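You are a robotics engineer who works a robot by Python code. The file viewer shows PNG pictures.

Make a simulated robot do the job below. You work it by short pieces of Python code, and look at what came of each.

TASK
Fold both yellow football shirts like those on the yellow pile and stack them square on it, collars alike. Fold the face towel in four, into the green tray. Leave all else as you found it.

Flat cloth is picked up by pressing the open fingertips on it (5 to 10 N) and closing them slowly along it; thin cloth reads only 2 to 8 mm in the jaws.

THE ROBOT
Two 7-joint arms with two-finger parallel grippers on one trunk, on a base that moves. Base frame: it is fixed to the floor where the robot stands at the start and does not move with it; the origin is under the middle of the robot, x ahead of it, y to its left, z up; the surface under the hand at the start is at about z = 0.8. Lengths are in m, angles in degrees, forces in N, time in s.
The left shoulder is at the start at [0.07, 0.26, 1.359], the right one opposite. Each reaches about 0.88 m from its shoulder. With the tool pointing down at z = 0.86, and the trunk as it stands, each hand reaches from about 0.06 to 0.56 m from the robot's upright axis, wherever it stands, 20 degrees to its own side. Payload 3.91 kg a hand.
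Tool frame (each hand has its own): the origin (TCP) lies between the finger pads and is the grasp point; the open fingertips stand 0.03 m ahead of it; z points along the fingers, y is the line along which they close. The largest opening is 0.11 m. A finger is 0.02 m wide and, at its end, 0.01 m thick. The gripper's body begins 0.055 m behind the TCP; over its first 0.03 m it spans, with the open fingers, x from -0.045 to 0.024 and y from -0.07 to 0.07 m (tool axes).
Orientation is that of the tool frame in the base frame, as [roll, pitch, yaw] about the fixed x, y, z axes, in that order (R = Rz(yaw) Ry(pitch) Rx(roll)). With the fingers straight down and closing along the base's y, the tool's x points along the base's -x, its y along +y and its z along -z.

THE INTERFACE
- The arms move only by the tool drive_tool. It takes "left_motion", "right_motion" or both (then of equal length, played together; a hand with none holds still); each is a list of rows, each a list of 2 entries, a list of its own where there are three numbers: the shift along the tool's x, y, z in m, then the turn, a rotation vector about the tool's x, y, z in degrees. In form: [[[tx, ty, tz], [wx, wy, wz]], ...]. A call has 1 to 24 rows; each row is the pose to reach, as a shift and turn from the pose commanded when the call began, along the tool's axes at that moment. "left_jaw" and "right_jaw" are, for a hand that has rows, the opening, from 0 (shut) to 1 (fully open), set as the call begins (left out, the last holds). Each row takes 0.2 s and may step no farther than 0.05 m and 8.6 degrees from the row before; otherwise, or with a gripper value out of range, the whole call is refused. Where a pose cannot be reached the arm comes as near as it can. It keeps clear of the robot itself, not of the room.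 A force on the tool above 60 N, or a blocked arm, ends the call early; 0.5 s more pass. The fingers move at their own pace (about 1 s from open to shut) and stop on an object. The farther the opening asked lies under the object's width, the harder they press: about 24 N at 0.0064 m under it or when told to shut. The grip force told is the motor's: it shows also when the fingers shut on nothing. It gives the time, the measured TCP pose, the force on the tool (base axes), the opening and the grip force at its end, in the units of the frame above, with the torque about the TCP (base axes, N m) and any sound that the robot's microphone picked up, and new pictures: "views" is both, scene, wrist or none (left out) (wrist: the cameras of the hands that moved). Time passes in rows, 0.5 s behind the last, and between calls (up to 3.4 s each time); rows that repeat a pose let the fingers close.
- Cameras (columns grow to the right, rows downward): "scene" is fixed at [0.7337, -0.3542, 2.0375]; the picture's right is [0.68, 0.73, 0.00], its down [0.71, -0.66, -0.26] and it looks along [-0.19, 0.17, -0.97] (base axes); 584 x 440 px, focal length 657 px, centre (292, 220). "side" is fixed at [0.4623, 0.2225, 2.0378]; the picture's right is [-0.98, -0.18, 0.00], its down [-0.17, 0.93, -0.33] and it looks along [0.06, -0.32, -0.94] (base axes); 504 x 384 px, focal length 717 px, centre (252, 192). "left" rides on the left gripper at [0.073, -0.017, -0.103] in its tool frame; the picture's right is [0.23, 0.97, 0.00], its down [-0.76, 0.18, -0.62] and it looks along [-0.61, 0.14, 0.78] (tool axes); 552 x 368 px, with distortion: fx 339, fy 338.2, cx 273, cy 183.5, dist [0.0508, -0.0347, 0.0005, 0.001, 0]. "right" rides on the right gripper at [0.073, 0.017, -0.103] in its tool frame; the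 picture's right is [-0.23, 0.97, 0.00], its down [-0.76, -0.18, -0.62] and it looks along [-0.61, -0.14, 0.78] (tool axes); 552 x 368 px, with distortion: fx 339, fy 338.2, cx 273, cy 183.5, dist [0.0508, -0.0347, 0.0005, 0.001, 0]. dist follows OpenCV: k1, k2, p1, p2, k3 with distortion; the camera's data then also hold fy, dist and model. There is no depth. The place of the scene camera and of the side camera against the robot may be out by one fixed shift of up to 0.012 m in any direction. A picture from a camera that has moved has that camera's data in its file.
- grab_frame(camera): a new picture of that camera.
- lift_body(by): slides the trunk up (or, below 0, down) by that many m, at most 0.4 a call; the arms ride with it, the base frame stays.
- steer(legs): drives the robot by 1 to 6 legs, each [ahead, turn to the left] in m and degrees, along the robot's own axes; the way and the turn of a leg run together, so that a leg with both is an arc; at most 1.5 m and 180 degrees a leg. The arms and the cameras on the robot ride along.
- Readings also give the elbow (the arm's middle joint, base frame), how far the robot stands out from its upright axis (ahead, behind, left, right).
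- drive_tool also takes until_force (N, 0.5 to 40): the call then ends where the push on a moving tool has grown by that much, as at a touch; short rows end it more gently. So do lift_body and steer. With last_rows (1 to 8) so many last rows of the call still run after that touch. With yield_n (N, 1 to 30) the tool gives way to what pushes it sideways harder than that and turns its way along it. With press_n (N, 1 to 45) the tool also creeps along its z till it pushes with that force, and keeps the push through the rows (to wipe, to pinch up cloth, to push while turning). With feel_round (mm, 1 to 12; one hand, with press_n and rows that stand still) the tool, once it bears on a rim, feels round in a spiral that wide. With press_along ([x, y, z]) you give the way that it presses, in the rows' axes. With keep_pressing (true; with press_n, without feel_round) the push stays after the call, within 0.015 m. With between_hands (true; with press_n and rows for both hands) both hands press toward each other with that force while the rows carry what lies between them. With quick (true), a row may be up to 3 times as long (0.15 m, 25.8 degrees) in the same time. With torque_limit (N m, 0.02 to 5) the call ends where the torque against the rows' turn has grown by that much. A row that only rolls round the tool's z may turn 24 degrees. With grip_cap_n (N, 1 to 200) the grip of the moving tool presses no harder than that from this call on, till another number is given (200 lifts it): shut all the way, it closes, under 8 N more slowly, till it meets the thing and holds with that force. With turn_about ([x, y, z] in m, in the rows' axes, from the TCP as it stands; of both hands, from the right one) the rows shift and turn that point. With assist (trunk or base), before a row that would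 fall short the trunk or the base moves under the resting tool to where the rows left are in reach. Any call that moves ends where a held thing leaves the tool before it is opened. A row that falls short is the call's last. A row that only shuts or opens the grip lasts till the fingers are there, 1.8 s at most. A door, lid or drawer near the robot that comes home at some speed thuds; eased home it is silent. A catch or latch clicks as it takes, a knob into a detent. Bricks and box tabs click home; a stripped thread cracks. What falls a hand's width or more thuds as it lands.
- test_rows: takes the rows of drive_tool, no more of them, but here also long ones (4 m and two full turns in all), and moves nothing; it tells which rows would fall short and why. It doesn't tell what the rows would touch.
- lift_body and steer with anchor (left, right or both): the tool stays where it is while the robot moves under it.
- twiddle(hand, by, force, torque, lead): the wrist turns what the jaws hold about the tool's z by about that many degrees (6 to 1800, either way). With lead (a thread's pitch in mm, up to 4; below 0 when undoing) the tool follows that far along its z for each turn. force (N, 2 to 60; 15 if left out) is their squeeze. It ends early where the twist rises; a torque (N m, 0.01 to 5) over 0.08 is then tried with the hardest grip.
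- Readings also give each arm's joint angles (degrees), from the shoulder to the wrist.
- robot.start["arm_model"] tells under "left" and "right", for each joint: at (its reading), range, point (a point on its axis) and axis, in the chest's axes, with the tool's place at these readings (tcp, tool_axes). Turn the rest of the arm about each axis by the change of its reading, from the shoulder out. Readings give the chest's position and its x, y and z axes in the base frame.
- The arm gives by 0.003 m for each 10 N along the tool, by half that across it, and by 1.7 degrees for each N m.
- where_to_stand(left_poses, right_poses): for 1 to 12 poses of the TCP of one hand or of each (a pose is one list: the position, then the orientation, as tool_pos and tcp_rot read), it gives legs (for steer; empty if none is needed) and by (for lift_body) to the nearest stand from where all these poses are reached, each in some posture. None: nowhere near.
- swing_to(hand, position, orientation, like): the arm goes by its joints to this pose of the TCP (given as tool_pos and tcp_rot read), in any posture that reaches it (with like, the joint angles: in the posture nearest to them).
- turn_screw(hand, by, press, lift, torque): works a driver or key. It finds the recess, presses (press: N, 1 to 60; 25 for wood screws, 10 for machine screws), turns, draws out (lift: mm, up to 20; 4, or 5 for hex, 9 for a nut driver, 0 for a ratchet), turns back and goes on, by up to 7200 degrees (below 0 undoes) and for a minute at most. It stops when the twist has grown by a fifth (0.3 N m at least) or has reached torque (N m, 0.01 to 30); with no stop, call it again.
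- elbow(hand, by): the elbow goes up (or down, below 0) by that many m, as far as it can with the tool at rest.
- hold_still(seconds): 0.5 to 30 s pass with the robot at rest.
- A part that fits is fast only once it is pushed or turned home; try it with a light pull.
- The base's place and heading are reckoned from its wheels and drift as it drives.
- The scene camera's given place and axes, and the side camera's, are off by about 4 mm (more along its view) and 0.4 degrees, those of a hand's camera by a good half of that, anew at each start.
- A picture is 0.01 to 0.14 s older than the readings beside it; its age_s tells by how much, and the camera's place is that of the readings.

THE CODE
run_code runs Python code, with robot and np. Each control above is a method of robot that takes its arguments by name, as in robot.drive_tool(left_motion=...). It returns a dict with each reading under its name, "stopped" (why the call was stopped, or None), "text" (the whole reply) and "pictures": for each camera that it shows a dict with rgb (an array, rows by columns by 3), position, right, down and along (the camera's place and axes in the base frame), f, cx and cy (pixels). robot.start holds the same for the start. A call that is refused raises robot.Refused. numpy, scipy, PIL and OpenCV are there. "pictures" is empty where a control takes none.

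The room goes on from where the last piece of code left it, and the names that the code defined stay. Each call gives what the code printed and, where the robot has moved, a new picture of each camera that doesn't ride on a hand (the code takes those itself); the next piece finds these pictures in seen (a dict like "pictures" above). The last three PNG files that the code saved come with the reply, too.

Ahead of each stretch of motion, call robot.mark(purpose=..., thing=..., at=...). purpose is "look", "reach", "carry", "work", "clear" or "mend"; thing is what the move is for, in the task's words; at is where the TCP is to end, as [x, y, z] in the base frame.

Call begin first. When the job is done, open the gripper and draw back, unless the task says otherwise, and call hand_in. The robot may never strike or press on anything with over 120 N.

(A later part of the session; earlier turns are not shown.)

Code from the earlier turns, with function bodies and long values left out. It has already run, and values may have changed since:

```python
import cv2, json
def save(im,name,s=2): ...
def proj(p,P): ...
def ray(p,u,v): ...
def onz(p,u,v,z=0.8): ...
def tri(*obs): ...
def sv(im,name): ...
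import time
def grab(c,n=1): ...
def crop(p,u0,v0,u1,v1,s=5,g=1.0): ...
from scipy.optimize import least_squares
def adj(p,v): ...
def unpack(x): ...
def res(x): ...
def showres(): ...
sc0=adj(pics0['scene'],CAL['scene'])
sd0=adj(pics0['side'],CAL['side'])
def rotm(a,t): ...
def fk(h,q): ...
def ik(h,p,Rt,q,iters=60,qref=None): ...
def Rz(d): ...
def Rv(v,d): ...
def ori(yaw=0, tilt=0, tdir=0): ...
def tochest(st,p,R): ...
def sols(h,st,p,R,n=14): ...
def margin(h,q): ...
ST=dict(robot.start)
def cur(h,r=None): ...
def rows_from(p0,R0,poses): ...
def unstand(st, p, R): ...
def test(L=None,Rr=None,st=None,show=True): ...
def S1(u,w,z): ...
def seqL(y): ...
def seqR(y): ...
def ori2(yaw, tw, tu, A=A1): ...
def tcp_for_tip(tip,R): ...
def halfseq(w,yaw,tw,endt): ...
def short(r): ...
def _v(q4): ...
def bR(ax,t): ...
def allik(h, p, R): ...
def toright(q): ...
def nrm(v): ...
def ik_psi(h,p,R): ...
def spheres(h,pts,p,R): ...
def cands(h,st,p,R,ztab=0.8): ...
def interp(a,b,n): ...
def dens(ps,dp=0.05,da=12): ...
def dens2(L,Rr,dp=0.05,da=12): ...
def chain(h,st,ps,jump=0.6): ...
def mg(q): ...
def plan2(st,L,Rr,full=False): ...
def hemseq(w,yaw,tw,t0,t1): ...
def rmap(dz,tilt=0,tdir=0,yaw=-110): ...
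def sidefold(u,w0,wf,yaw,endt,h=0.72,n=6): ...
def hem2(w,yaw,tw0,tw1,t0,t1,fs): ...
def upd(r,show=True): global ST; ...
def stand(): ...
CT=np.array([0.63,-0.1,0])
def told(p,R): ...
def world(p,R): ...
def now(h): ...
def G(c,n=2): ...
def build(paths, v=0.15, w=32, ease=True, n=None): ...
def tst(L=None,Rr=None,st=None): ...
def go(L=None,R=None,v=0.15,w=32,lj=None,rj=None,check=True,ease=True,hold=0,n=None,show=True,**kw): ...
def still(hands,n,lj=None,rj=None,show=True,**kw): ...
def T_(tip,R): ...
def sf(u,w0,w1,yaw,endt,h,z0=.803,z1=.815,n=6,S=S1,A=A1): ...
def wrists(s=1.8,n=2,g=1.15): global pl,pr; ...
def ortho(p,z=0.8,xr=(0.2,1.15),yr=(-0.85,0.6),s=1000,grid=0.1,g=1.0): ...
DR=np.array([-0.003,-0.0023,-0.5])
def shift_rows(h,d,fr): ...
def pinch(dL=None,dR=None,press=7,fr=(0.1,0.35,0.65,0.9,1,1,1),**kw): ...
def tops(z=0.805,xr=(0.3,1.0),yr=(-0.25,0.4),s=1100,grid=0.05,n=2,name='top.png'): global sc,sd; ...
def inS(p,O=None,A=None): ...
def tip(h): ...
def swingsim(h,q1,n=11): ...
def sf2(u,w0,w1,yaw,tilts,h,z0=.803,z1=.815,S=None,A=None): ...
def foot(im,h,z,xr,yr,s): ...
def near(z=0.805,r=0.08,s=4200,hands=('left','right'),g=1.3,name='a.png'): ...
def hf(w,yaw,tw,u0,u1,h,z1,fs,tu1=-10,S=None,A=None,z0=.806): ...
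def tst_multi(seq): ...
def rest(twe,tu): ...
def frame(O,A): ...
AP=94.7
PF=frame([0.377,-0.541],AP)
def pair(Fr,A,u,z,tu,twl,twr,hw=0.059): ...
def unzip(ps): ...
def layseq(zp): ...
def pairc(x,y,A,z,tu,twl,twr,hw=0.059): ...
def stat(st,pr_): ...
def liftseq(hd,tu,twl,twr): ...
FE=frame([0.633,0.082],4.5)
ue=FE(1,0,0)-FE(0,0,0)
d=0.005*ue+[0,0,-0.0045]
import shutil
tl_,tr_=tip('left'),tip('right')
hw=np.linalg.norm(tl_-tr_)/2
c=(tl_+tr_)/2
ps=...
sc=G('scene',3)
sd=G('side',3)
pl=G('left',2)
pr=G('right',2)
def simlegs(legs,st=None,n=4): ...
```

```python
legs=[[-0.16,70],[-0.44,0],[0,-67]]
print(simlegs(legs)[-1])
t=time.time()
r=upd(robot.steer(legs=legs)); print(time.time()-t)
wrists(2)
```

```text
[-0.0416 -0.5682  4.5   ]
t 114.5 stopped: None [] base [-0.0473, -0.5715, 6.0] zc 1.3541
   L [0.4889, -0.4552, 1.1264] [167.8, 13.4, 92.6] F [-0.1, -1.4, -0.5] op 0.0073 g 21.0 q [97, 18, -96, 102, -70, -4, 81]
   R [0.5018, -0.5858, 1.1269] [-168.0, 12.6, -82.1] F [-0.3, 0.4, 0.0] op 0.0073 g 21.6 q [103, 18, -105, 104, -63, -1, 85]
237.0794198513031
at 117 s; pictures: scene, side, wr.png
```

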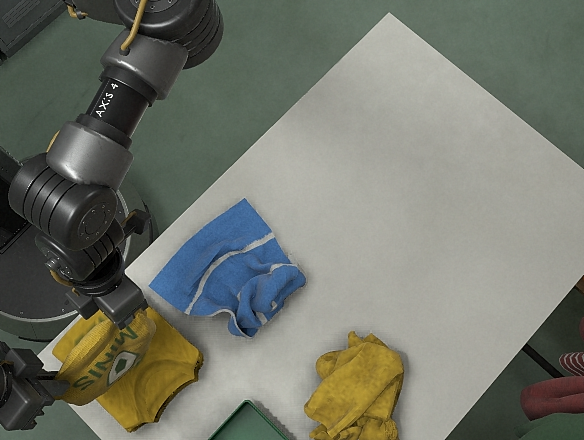

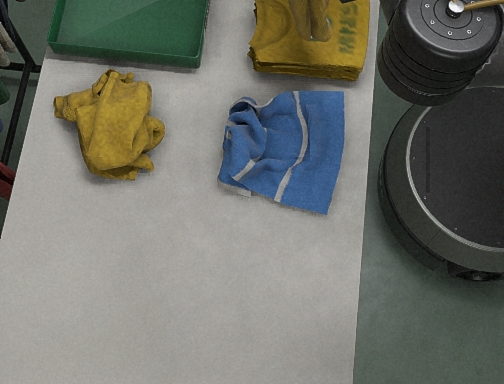

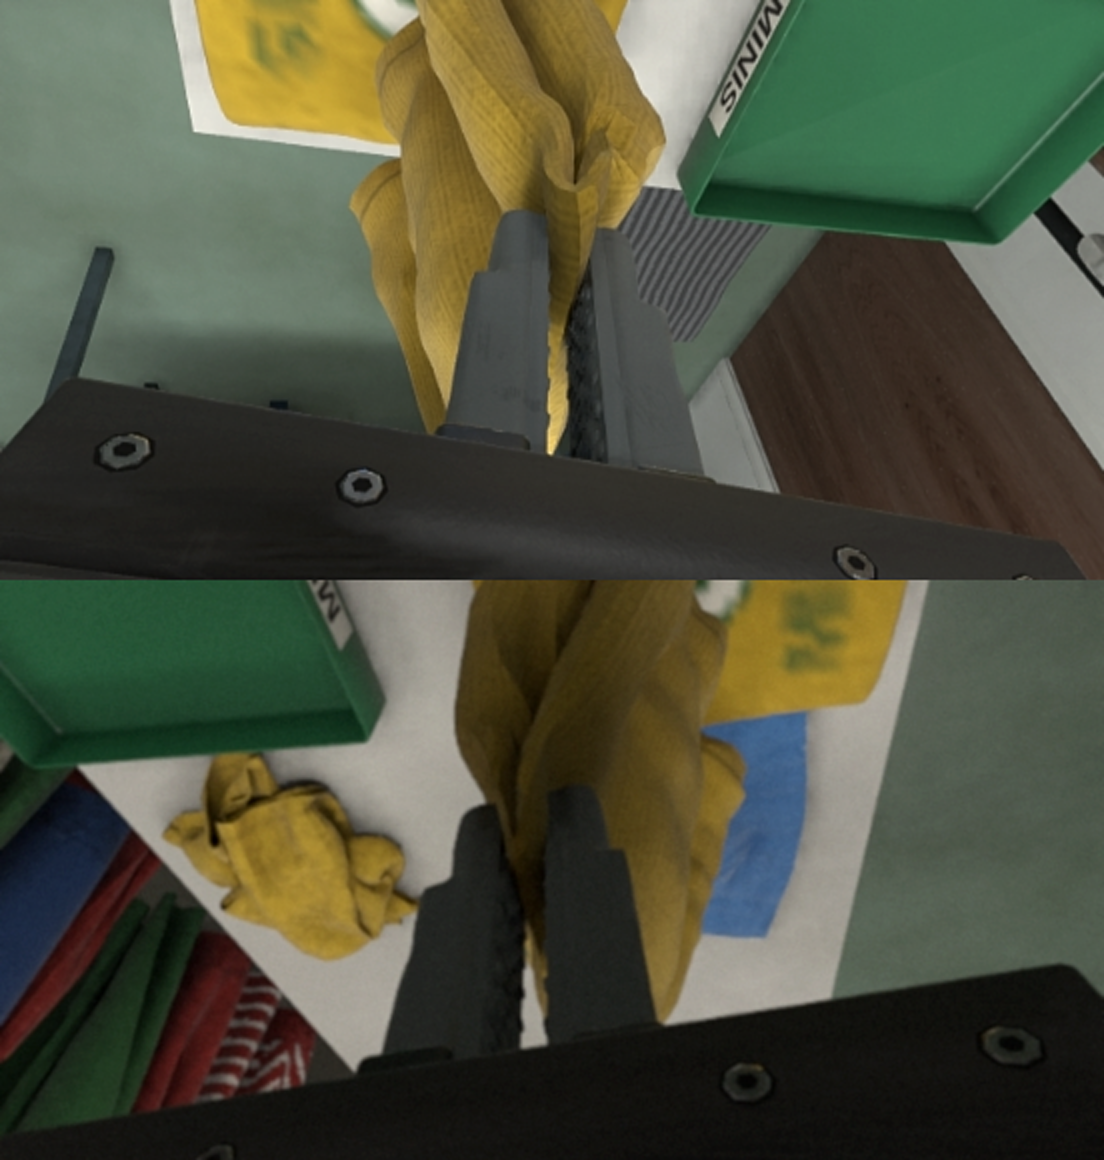

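```python
def reloc(obs,apply=True):
    global DR
    # obs: (picture taken with the present DR, u, v, true xyz)
    A=np.array([told(onz(p,u,v,X[2]),np.eye(3))[0] for p,u,v,X in obs]); B=np.array([o[3] for o in obs])
    wt=np.array([0.3/np.linalg.norm(np.array(o[3])-o[0]['position']) for o in obs])
    def f(d): return np.r_[((((B-CT)@Rz(d[2]).T+CT+[d[0],d[1],0])-A)[:,:2]*wt[:,None]).ravel(),(d[2]-DR[2])*0.0012]
    s=least_squares(f,DR.copy()); print('DR',DR,'->',s.x,'res',s.fun[:-1].round(4))
    if apply: DR=s.x
TC=onz(sc0,75/2.5,907/2.5,0.8); print(TC)
reloc([(pl,193/2,132/2,TC),(pr,806/2,133/2,[.4026,-.4269,.802]),(pr,767/2,357/2,[.3978,-.1778,.802]),(pr,367/2,160/2,[.6865,-.4272,.838])])
pl=G('left',2); pr=G('right',2)
print('tray rim',onz(pl,693/2,214/2,.838),onz(pl,999/2,243/2,.838),onz(pr,367/2,160/2,.838),onz(pr,33/2,188/2,.838))
print('pile corners',onz(pl,230/2,122/2,.843),onz(pr,866/2,121/2,.843))
print(tip('left'),tip('right'))
sc=G('scene',3); sv(crop(sc,0,260,240,440,5,1.3),'a.png')
def lay(zp,L0=0.205,hw_=None,du=0,dw=0):
    Fr=frame(PF(du,dw,0)[:2],AP)
    return [pair(Fr,AP,u,zp+dz,t,-12,12,hw_ or hw) for u,dz,t in [(-.262,L0+.025,-15),(-.262,L0-.005,-18),(-.20,L0-.035,-25),(-.125,.115,-35),(-.06,.058,-48),(-.022,.024,-62)]]
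ps=lay(.85); print(tst(*unzip(ps+[pair(PF,AP,.05,.885,-62,-12,12,hw)])))
```

```text
[ 0.3638 -0.6788  0.8   ]
DR [-0.003  -0.0023 -0.5   ] -> [0.0033 0.0136 0.208 ] res [-0.002   0.0026  0.0019 -0.0062  0.0009  0.002  -0.0007  0.0023]
tray rim [ 0.7061 -0.6534  0.838 ] [ 0.9935 -0.6339  0.838 ] [ 0.6877 -0.4309  0.838 ] [ 0.9749 -0.4108  0.838 ]
pile corners [ 0.3947 -0.6396  0.843 ] [ 0.3763 -0.4514  0.843 ]
[ 0.4909 -0.4748  1.0979] [ 0.5021 -0.5918  1.0983]
every row is in reach
at 126 s; pictures: scene, side, a.png
```

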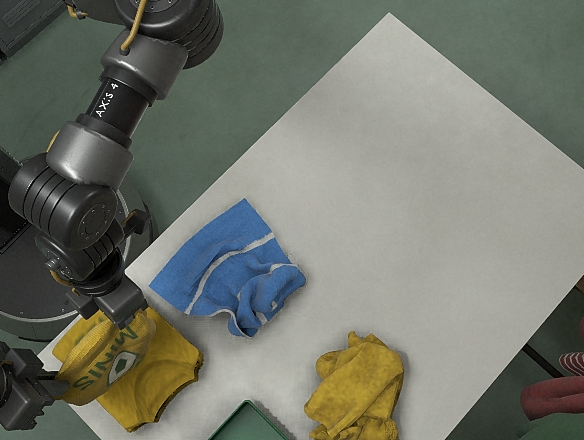

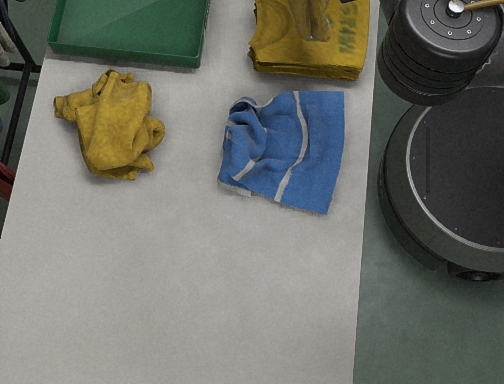

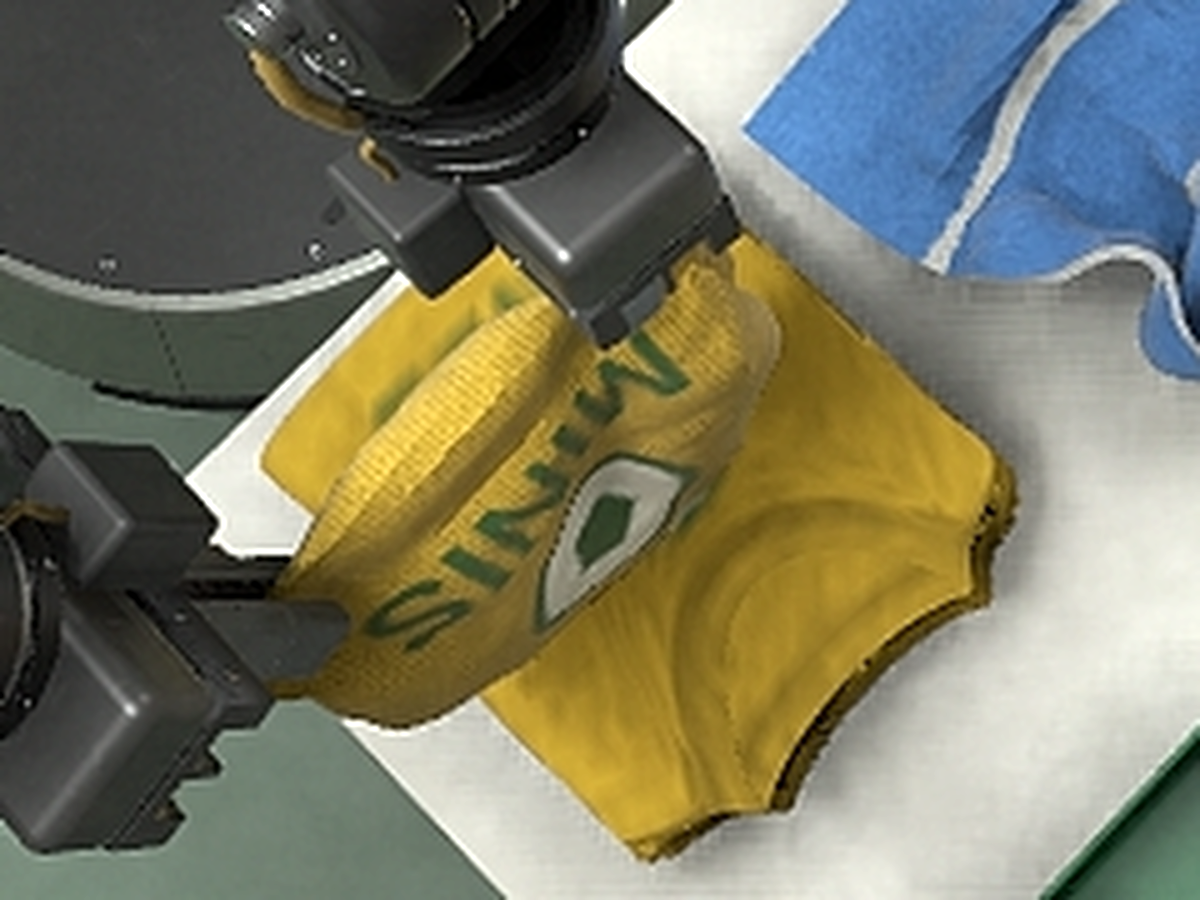

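```python
sd=G('side',3); sv(crop(sd,230,0,390,100,7,1.5),'b.png')
ps=[pair(PF,AP,-.20,1.098,-12,-12,12,hw),pair(PF,AP,-.268,1.085,-12,-12,12,hw),pair(PF,AP,-.275,1.055,-12,-12,12,hw)]
r=go(*unzip(ps),v=0.12)
sc=G('scene',3); sd=G('side',3)
sv(np.hstack([crop(sc,30,280,230,440,4,1.3),crop(sd,170,0,330,160,4,1.5)]),'a.png')
wrists(2)
```

```text
t 135.4 stopped: None ["left joints allow a turn about the tool's z of: [250.0, -150.0]", "right joints allow a turn about the tool's z of: [140.0, -250.0]"] base [-0.0473, -0.5715, 6.0] zc 1.3541
   L [0.6438, -0.4404, 1.084] [167.7, 11.8, 92.3] F [-0.1, -0.6, -0.5] op 0.0073 g 20.8 q [93, 2, -105, 48, -63, 12, 48]
   R [0.6549, -0.5696, 1.0842] [-167.7, 11.7, -82.6] F [-0.4, 0.5, -0.6] op 0.0073 g 21.7 q [96, 4, -113, 54, -58, 15, 56]
at 137 s; pictures: scene, side, b.png, a.png, wr.png
```

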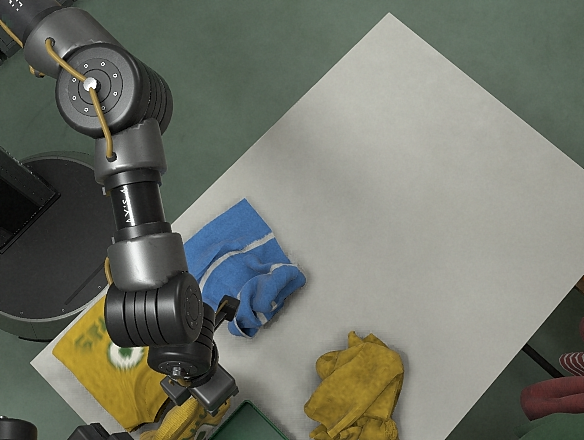

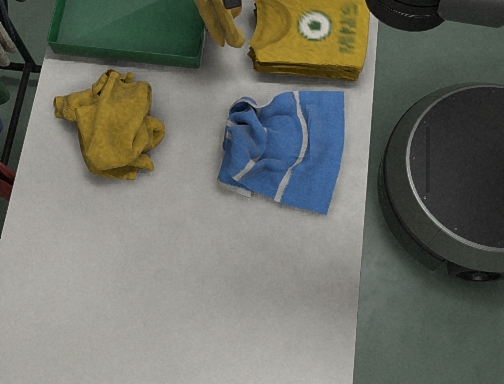

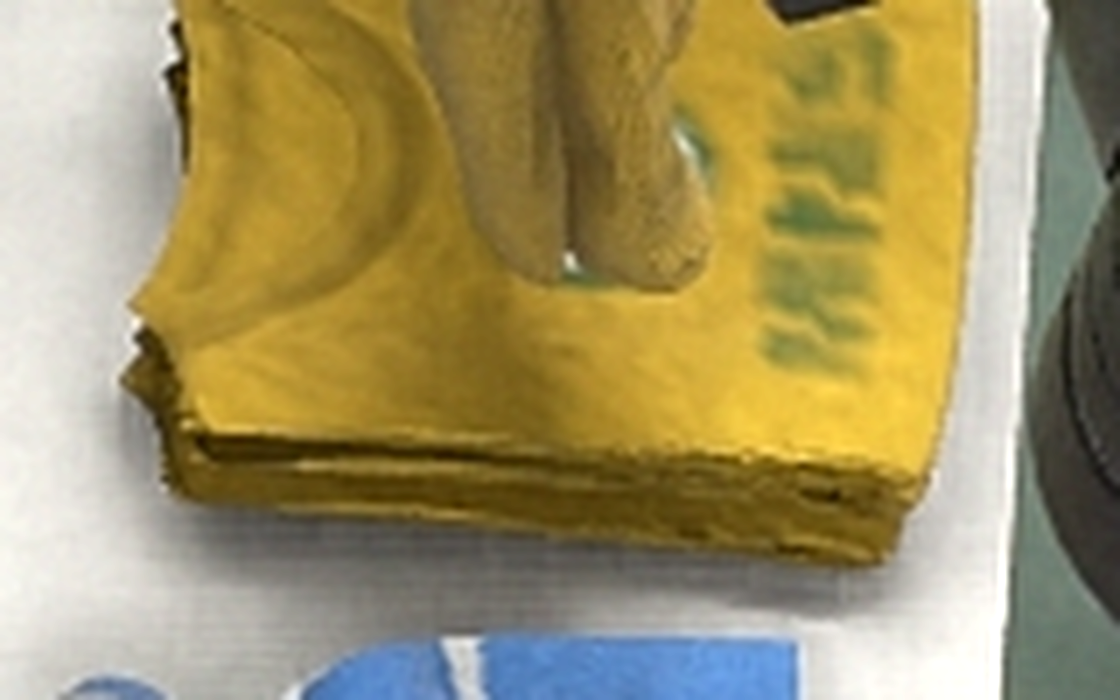

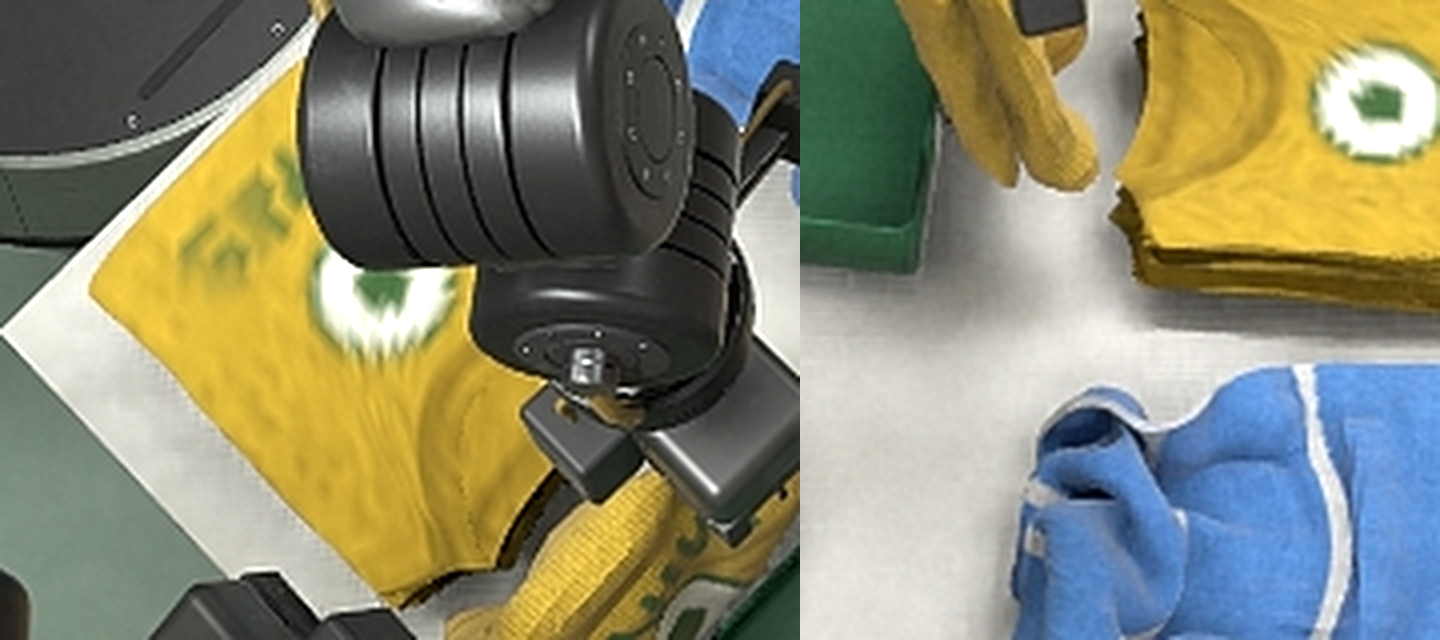

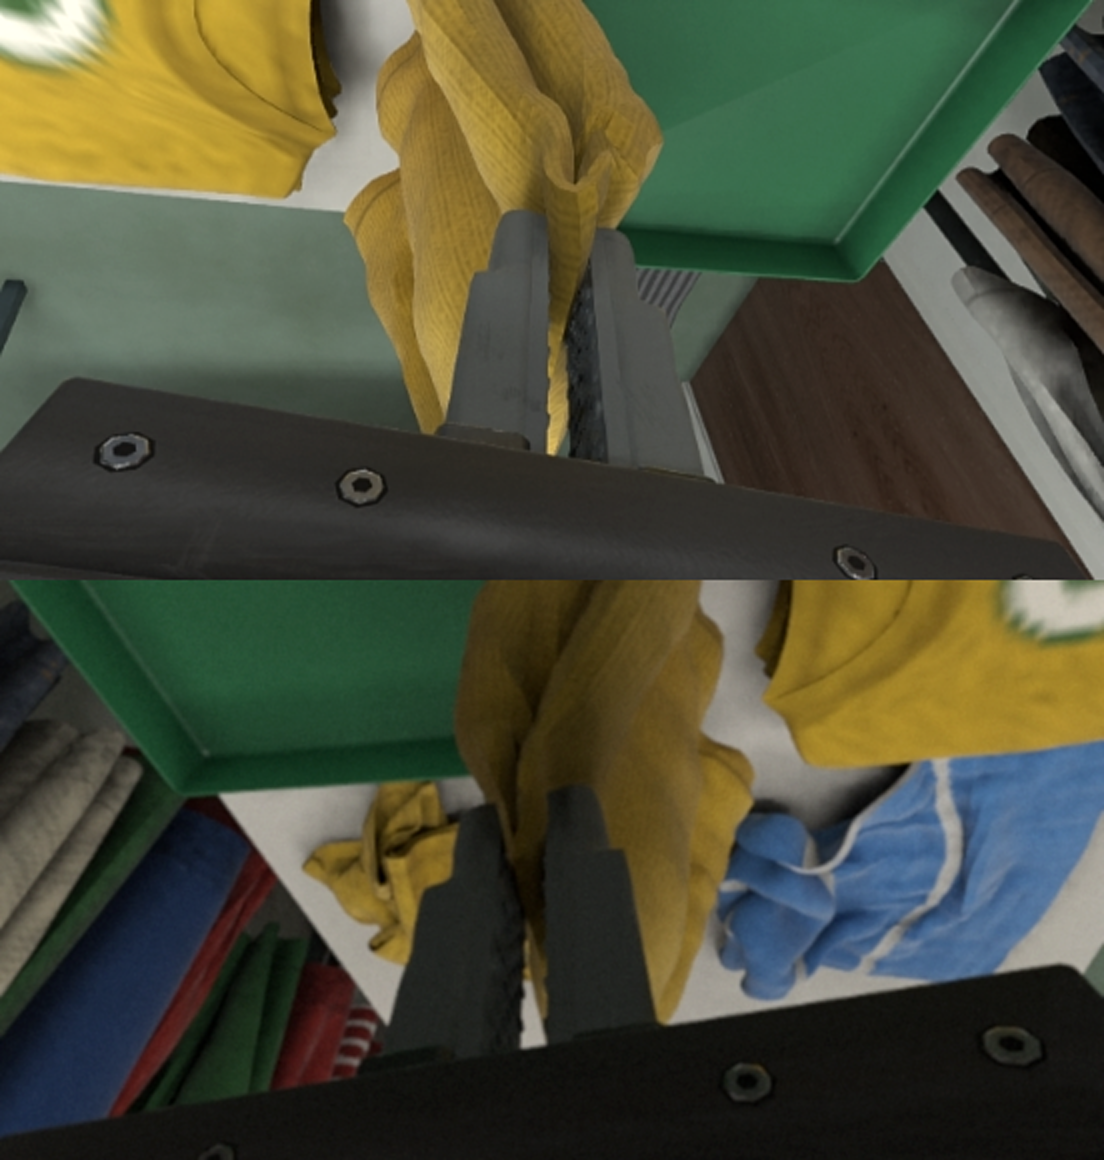

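```python
for z in (.84,.86,.88):
    print(z,'hem R',onz(pl,345/2,220/2,z).round(3),'hem L',onz(pr,752/2,205/2,z).round(3),'side hemL',onz(sd,170+(1095-800)/4,180/4,z).round(3),'side shoulderL',onz(sd,170+(1012-800)/4,186/4,z).round(3))
print('pile neck R',onz(pl,333/2,132/2,.843),'L',onz(pr,766/2,117/2,.843),'exp L .5969 -.4718; R about .603 -.571')
print(tri((pr,752/2,205/2),(sd,170+(1092-800)/4,175/4)))
```

```text
0.84 hem R [ 0.614 -0.64   0.84 ] hem L [ 0.593 -0.416  0.84 ] side hemL [ 0.606 -0.47   0.84 ] side shoulderL [ 0.644 -0.459  0.84 ]
0.86 hem R [ 0.613 -0.623  0.86 ] hem L [ 0.595 -0.432  0.86 ] side hemL [ 0.604 -0.458  0.86 ] side shoulderL [ 0.641 -0.448  0.86 ]
0.88 hem R [ 0.612 -0.606  0.88 ] hem L [ 0.597 -0.448  0.88 ] side hemL [ 0.601 -0.447  0.88 ] side shoulderL [ 0.638 -0.437  0.88 ]
pile neck R [ 0.604  -0.5805  0.843 ] L [ 0.5917 -0.4733  0.843 ] exp L .5969 -.4718; R about .603 -.571
(array([ 0.5998, -0.4487,  0.8813]), [0.003, 0.003])
at 137 s; pictures: none, as the robot has not moved
```

```python
dw=0.002
Fr=frame(PF(0,dw,0)[:2],AP)
ps=[pair(Fr,AP,u,z,t,-12,12,hw) for u,z,t in [(-.277,1.012,-12),(-.25,1.002,-15),(-.21,.998,-20),(-.16,.983,-28),(-.10,.943,-40),(-.055,.902,-52),(-.03,.876,-62)]]
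print(tst(*unzip(ps+[pair(Fr,AP,.05,.885,-62,-12,12,hw)])))
r=go(*unzip(ps),v=0.10,w=25)
def pileview(z=0.87):
    global sc,sd
    sc=G('scene',3); sd=G('side',3); ims=[]
    for p in (sc,sd):
        xr=(0.30,0.68); yr=(-0.70,-0.36); s=2000
        im=ortho(p,z,xr,yr,s,0.05,1.2)
        c=[PF(u,w,0) for u,w in [(0,.089),(0,-.089),(-.205,-.089),(-.222,-.05),(-.222,.05),(-.205,.089)]]
        cv2.polylines(im,[np.array([[(yr[1]-q[1])*s,(xr[1]-q[0])*s] for q in c]).round().astype(np.int32)],True,(0,255,255),1); ims.append(im)
    sv(np.hstack(ims),'top.png')
pileview(); wrists(2)
```

```text
every row is in reach
t 141.9 stopped: None ["left joints allow a turn about the tool's z of: [290.0, -80.0]", "right joints allow a turn about the tool's z of: [90.0, -110.0]"] base [-0.0473, -0.5715, 6.0] zc 1.3546
   L [0.3801, -0.4618, 0.8896] [117.4, 5.4, 84.1] F [-0.1, -0.6, 0.2] op 0.0069 g 20.7 q [72, -3, -147, 107, -38, -95, 95]
   R [0.3909, -0.5904, 0.89] [-117.5, 5.5, -74.7] F [-0.6, 0.3, 0.1] op 0.0073 g 21.6 q [69, 0, -142, 107, -38, -97, 91]
at 148 s; pictures: scene, side, top.png, wr.png
```

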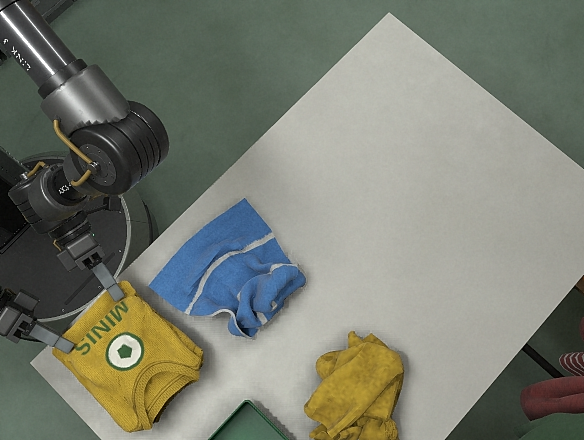

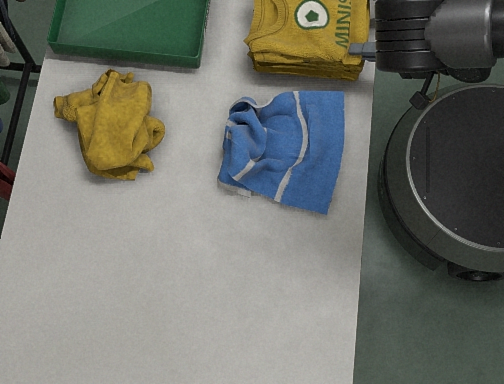

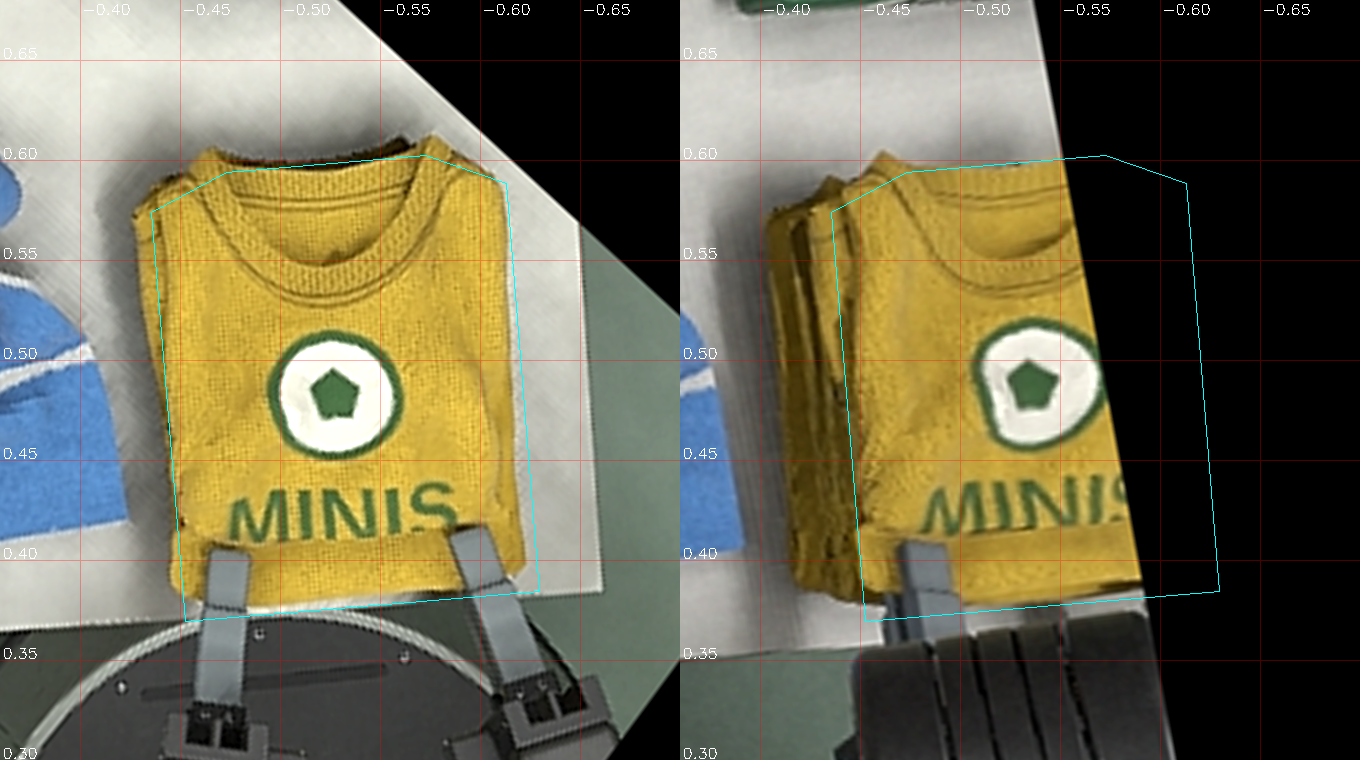

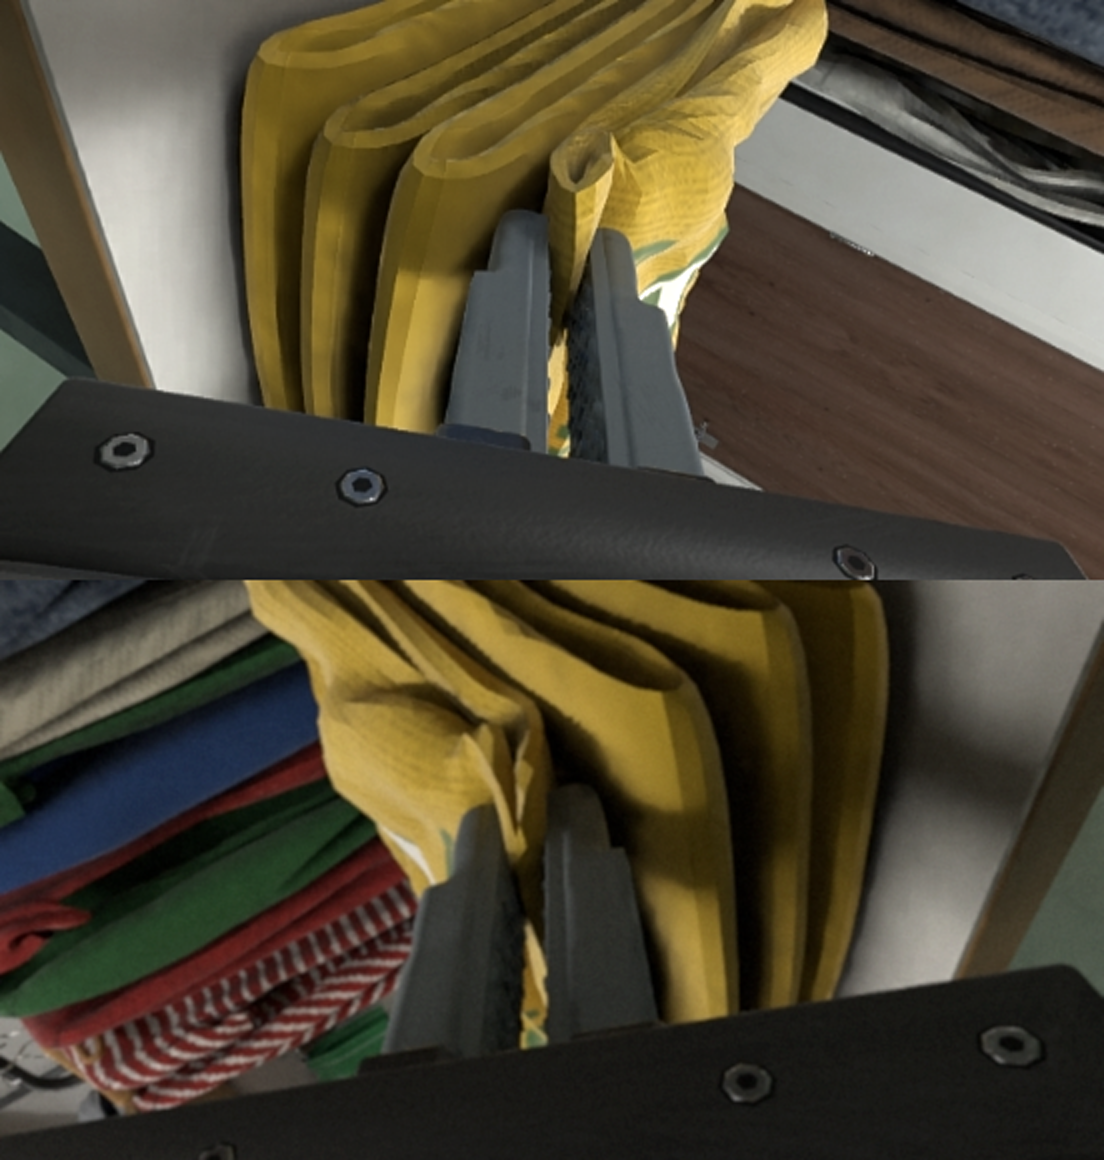

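```python
Fr=frame(PF(0,-0.002,0)[:2],AP)
r=go(*unzip([pair(Fr,AP,-.021,.869,-66,-12,12,hw)]),n=2)
robot.mark(purpose='clear',thing='folded yellow shirt on the pile',at=[0.30,-0.48,0.93])
ps=[pair(Fr,AP,-.021,.870,-66,-12,12,hw),pair(Fr,AP,-.017,.871,-66,-12,12,hw),pair(Fr,AP,.015,.872,-66,-12,12,hw),pair(Fr,AP,.04,.885,-62,-12,12,hw+.01)]
r=go(*unzip(ps),v=0.05,lj=0.22,rj=0.22)
pileview(0.875); wrists(2)
```

```text
t 153.8 stopped: None ["left joints allow a turn about the tool's z of: [90.0, -70.0]", "right joints allow a turn about the tool's z of: [80.0, -80.0]"] base [-0.0473, -0.5715, 6.0] zc 1.354
   L [0.3707, -0.4659, 0.8827] [113.4, 4.8, 84.1] F [0.4, 1.1, 5.8] op 0.0069 g 20.5 q [68, -4, -147, 105, -38, -101, 94]
   R [0.3828, -0.5943, 0.8827] [-113.1, 4.7, -73.6] F [0.0, -0.1, 5.5] op 0.0073 g 21.7 q [66, -1, -144, 105, -42, -102, 95]
t 156.1 stopped: None ["left joints allow a turn about the tool's z of: [60.0, -90.0]", "right joints allow a turn about the tool's z of: [90.0, -50.0]"] base [-0.0473, -0.5715, 6.0] zc 1.3548
   L [0.3102, -0.4623, 0.898] [117.8, 5.8, 84.4] F [-0.9, -0.3, -0.5] op 0.0238 g 0.1 q [60, 5, -135, 115, -48, -109, 89]
   R [0.3227, -0.6113, 0.8971] [-117.9, 5.9, -74.5] F [-0.6, 0.0, -0.2] op 0.0244 g 0.1 q [59, 6, -135, 116, -44, -110, 86]
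at 156 s; pictures: scene, side, top.png, wr.png
```

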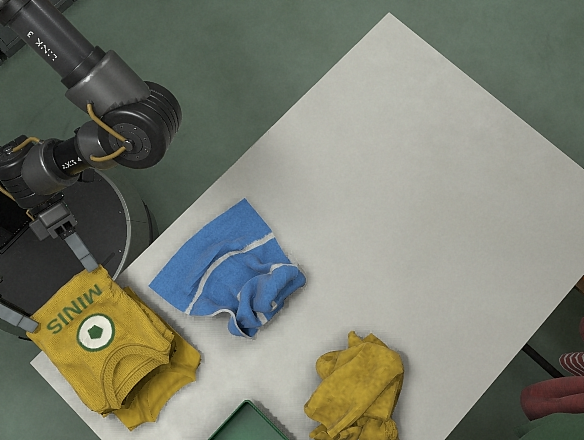

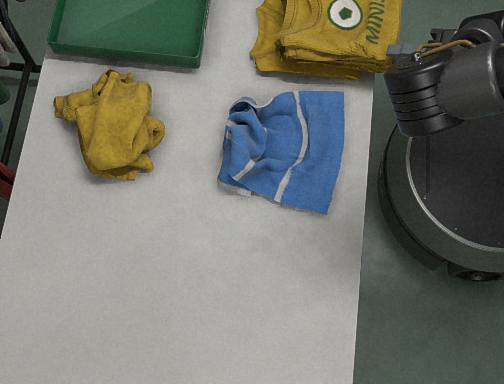

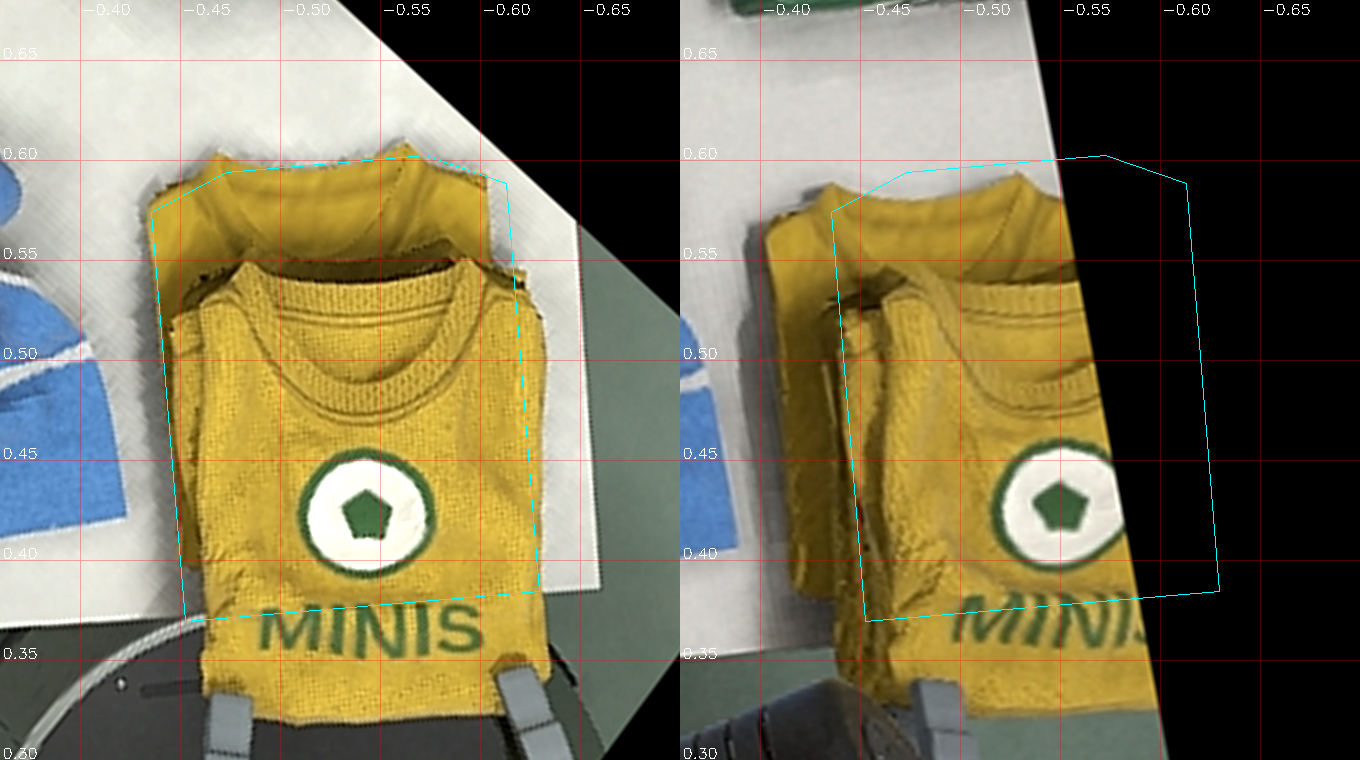

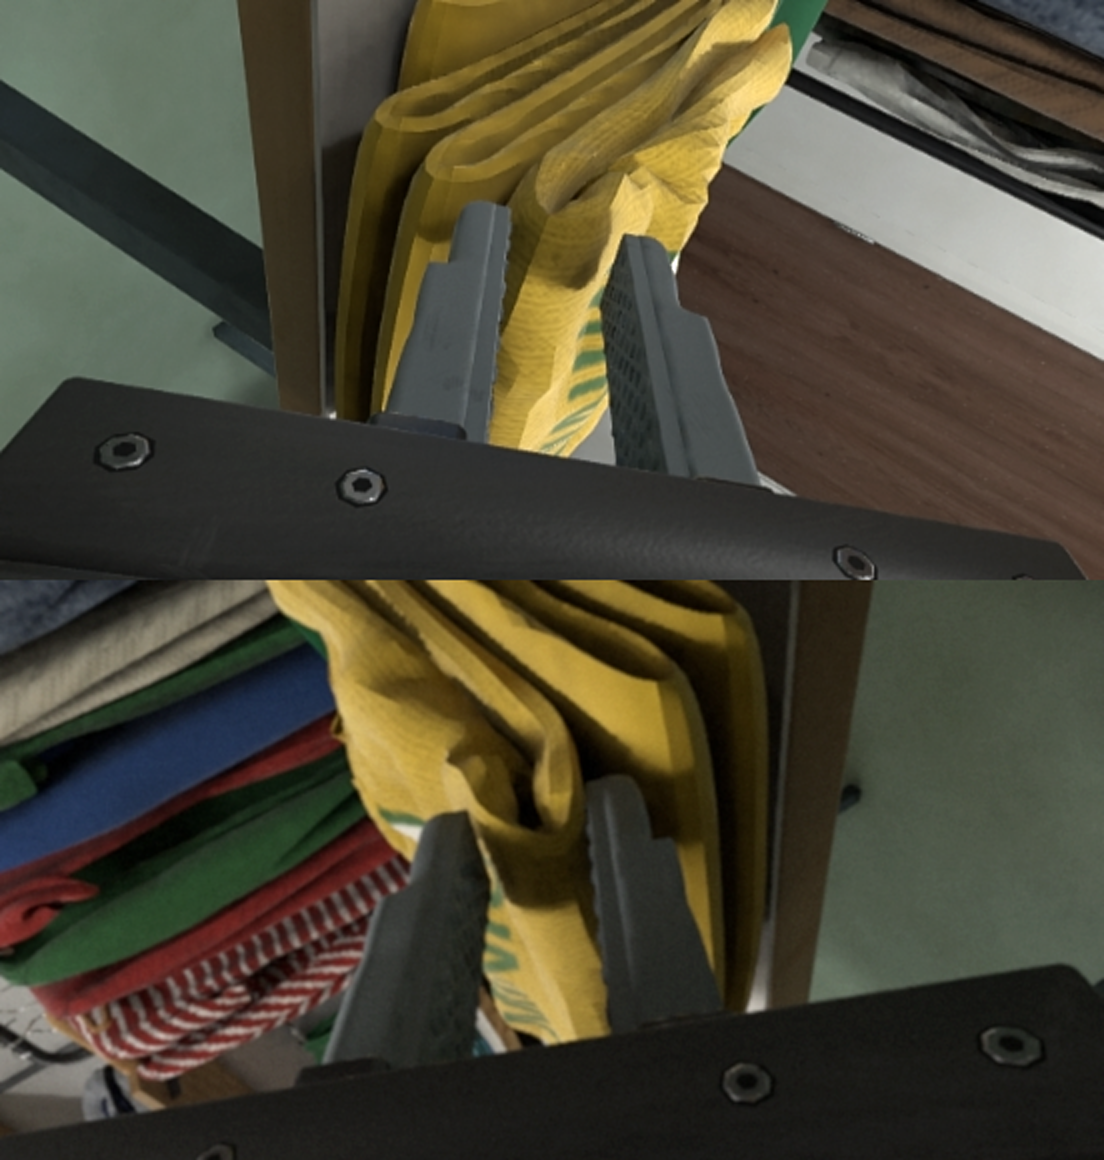

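```python
sc=G('scene',4); sd=G('side',4); pl=G('left',3); pr=G('right',3)
sv(np.vstack([crop(sd0,240,0,410,90,8,1.9),crop(sd,240,0,410,90,8,1.9)]),'a.png')
sv(np.hstack([crop(sc0,20,260,210,440,3.8,1.3),crop(sc,20,260,210,440,3.8,1.3)]),'b.png')
for z in (.825,): print('mid  L',onz(pl,378/2,114/2,z),'R',onz(pr,753/2,(612-580)/2,z))
for z in (.842,): print('top  L',onz(pl,428/2,168/2,z),'R',onz(pr,675/2,(680-580)/2,z))
print(pl['position'],pr['position'])
print('table edge',onz(pl,313/2,10/2,.8),onz(pl,325/2,410/2,.8),onz(pr,800/2,10/2,.8),onz(pr,778/2,410/2,.8))
```

```text
mid  L [ 0.3464 -0.4783  0.825 ] R [ 0.3446 -0.6397  0.825 ]
top  L [ 0.3457 -0.4842  0.842 ] R [ 0.3489 -0.6306  0.842 ]
[ 0.2149 -0.3896  0.9231] [ 0.2421 -0.7231  0.9224]
table edge [ 0.3506 -0.4647  0.8   ] [ 0.3634 -0.6359  0.8   ] [ 0.356  -0.6291  0.8   ] [ 0.3414 -0.464   0.8   ]
at 156 s; pictures: a.png, b.png
```

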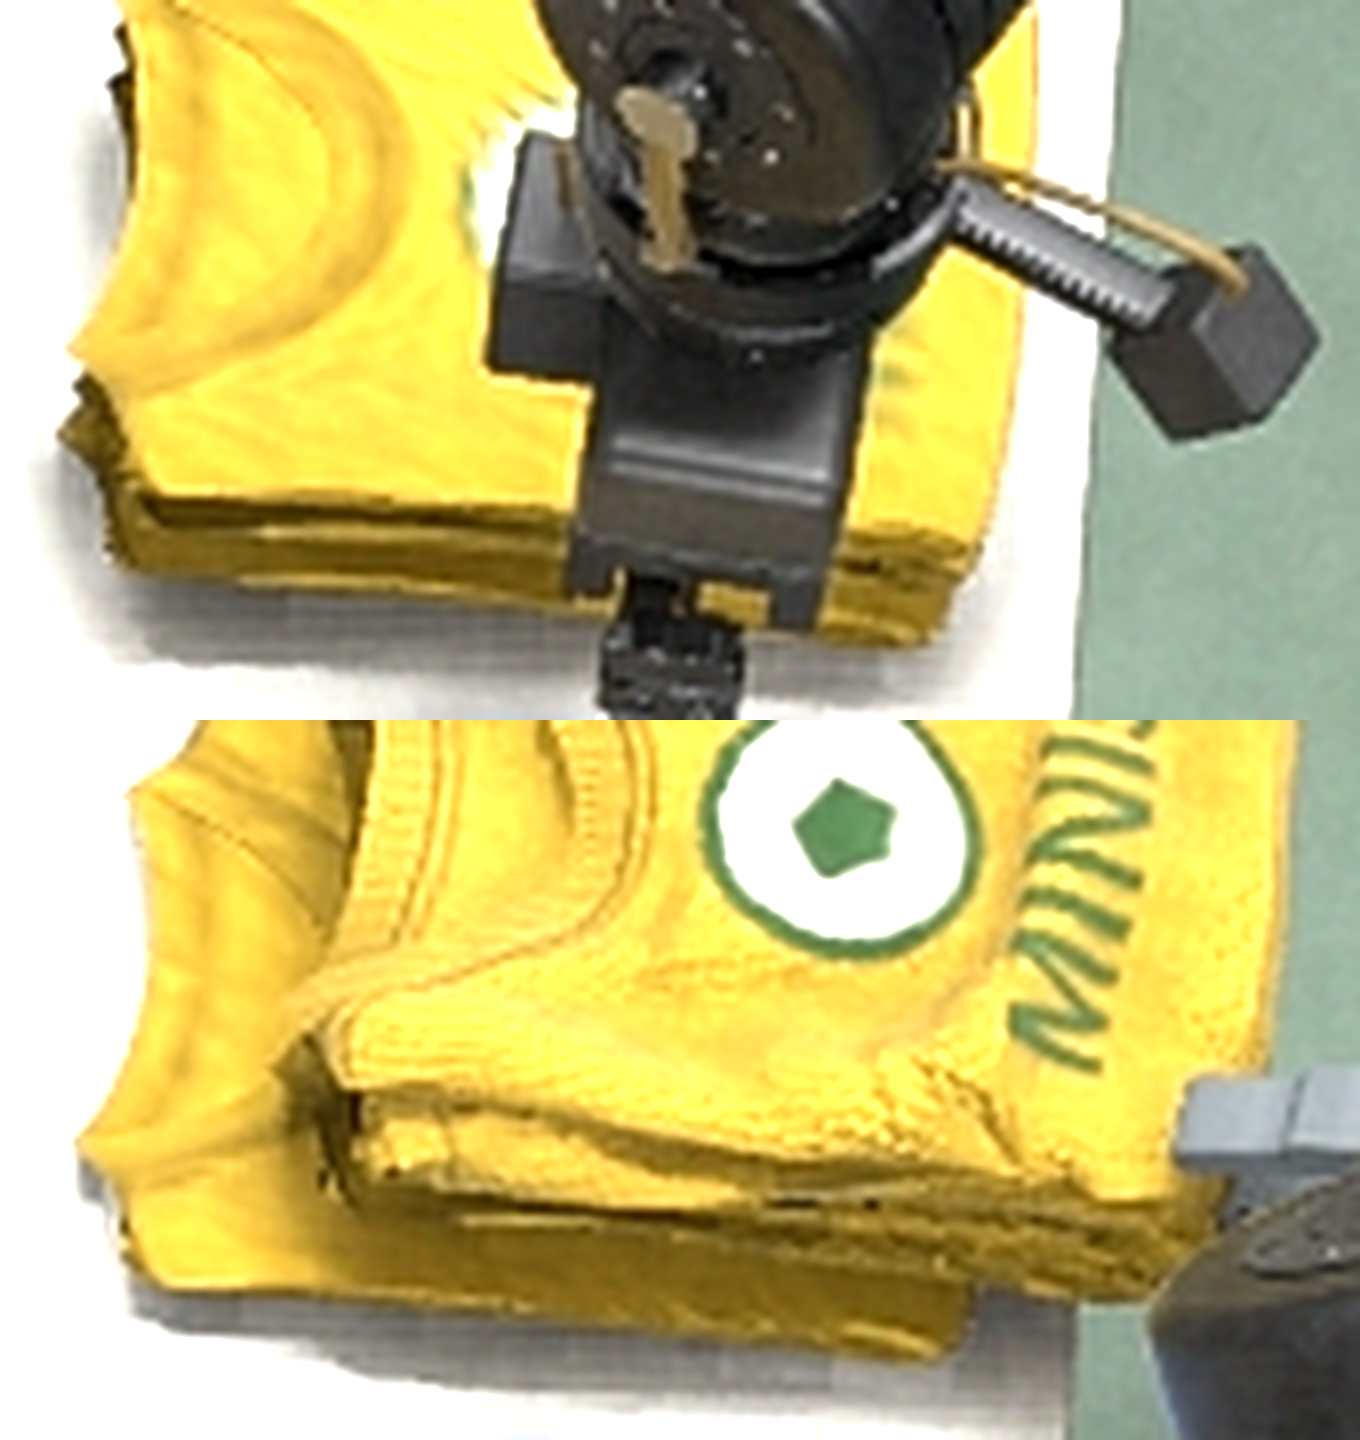

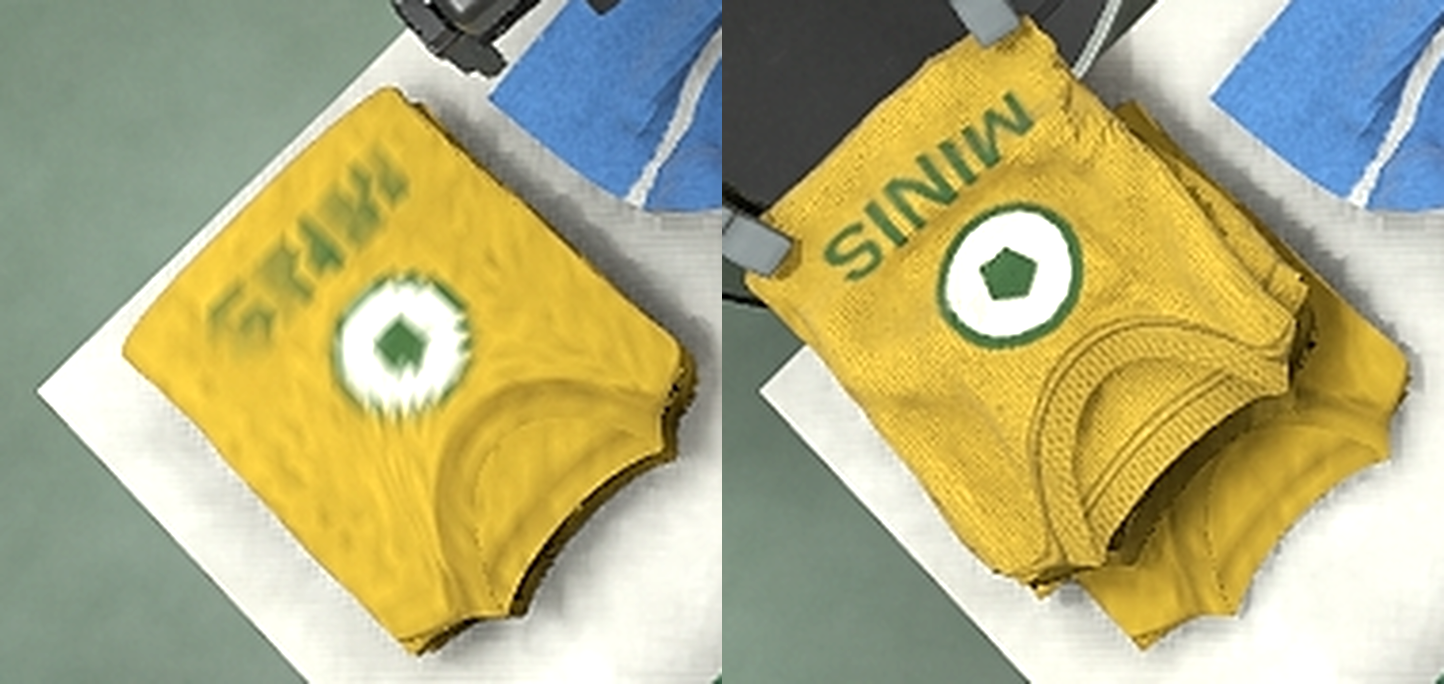

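```python
print('bottom corner L',onz(sd,240+968/8,600/8,.809),'mid corner L',onz(sd,240+1190/8,545/8,.825),'tips',tip('left'),tip('right'))
for yr_ in [4.7,184.7]:
    L=[pair(PF,AP,.075,.895,-58,-12,12,.085)[0],T_([.33,-.36,.97],ori2(-85,30,0,0)),T_([.42,-.27,1.02],ori2(-85,15,0,0))]
    Rr=[pair(PF,AP,.075,.895,-58,-12,12,.08)[1],T_(PF(.09,-.04,.87),ori2(94.7+(yr_-94.7)*.5,30,0,0)),T_(PF(.085,-.013,.817),ori(yr_))]
    print(yr_,tst(L+[L[-1]],Rr+[T_(PF(.011,0,.817),ori(yr_))]))
```

```text
bottom corner L [ 0.3762 -0.4648  0.809 ] mid corner L [ 0.3274 -0.4801  0.825 ] tips [ 0.3318 -0.4788  0.8841] [ 0.3427 -0.6154  0.8831]
4.7 left : row 3, 4 (row 3: joint 5, 6 at its end ; short by 0.073 m and 8.0 degrees; AP; )
184.7 left : row 3, 4 (row 3: joint 5, 6 at its end ; short by 0.073 m and 8.0 degrees; AP; ) || right : row 2, 4 (row 2: the arm would meet the robot's body; short by 0.013 m and 14.0 degrees; AP; )
at 156 s; pictures: scene, side
```

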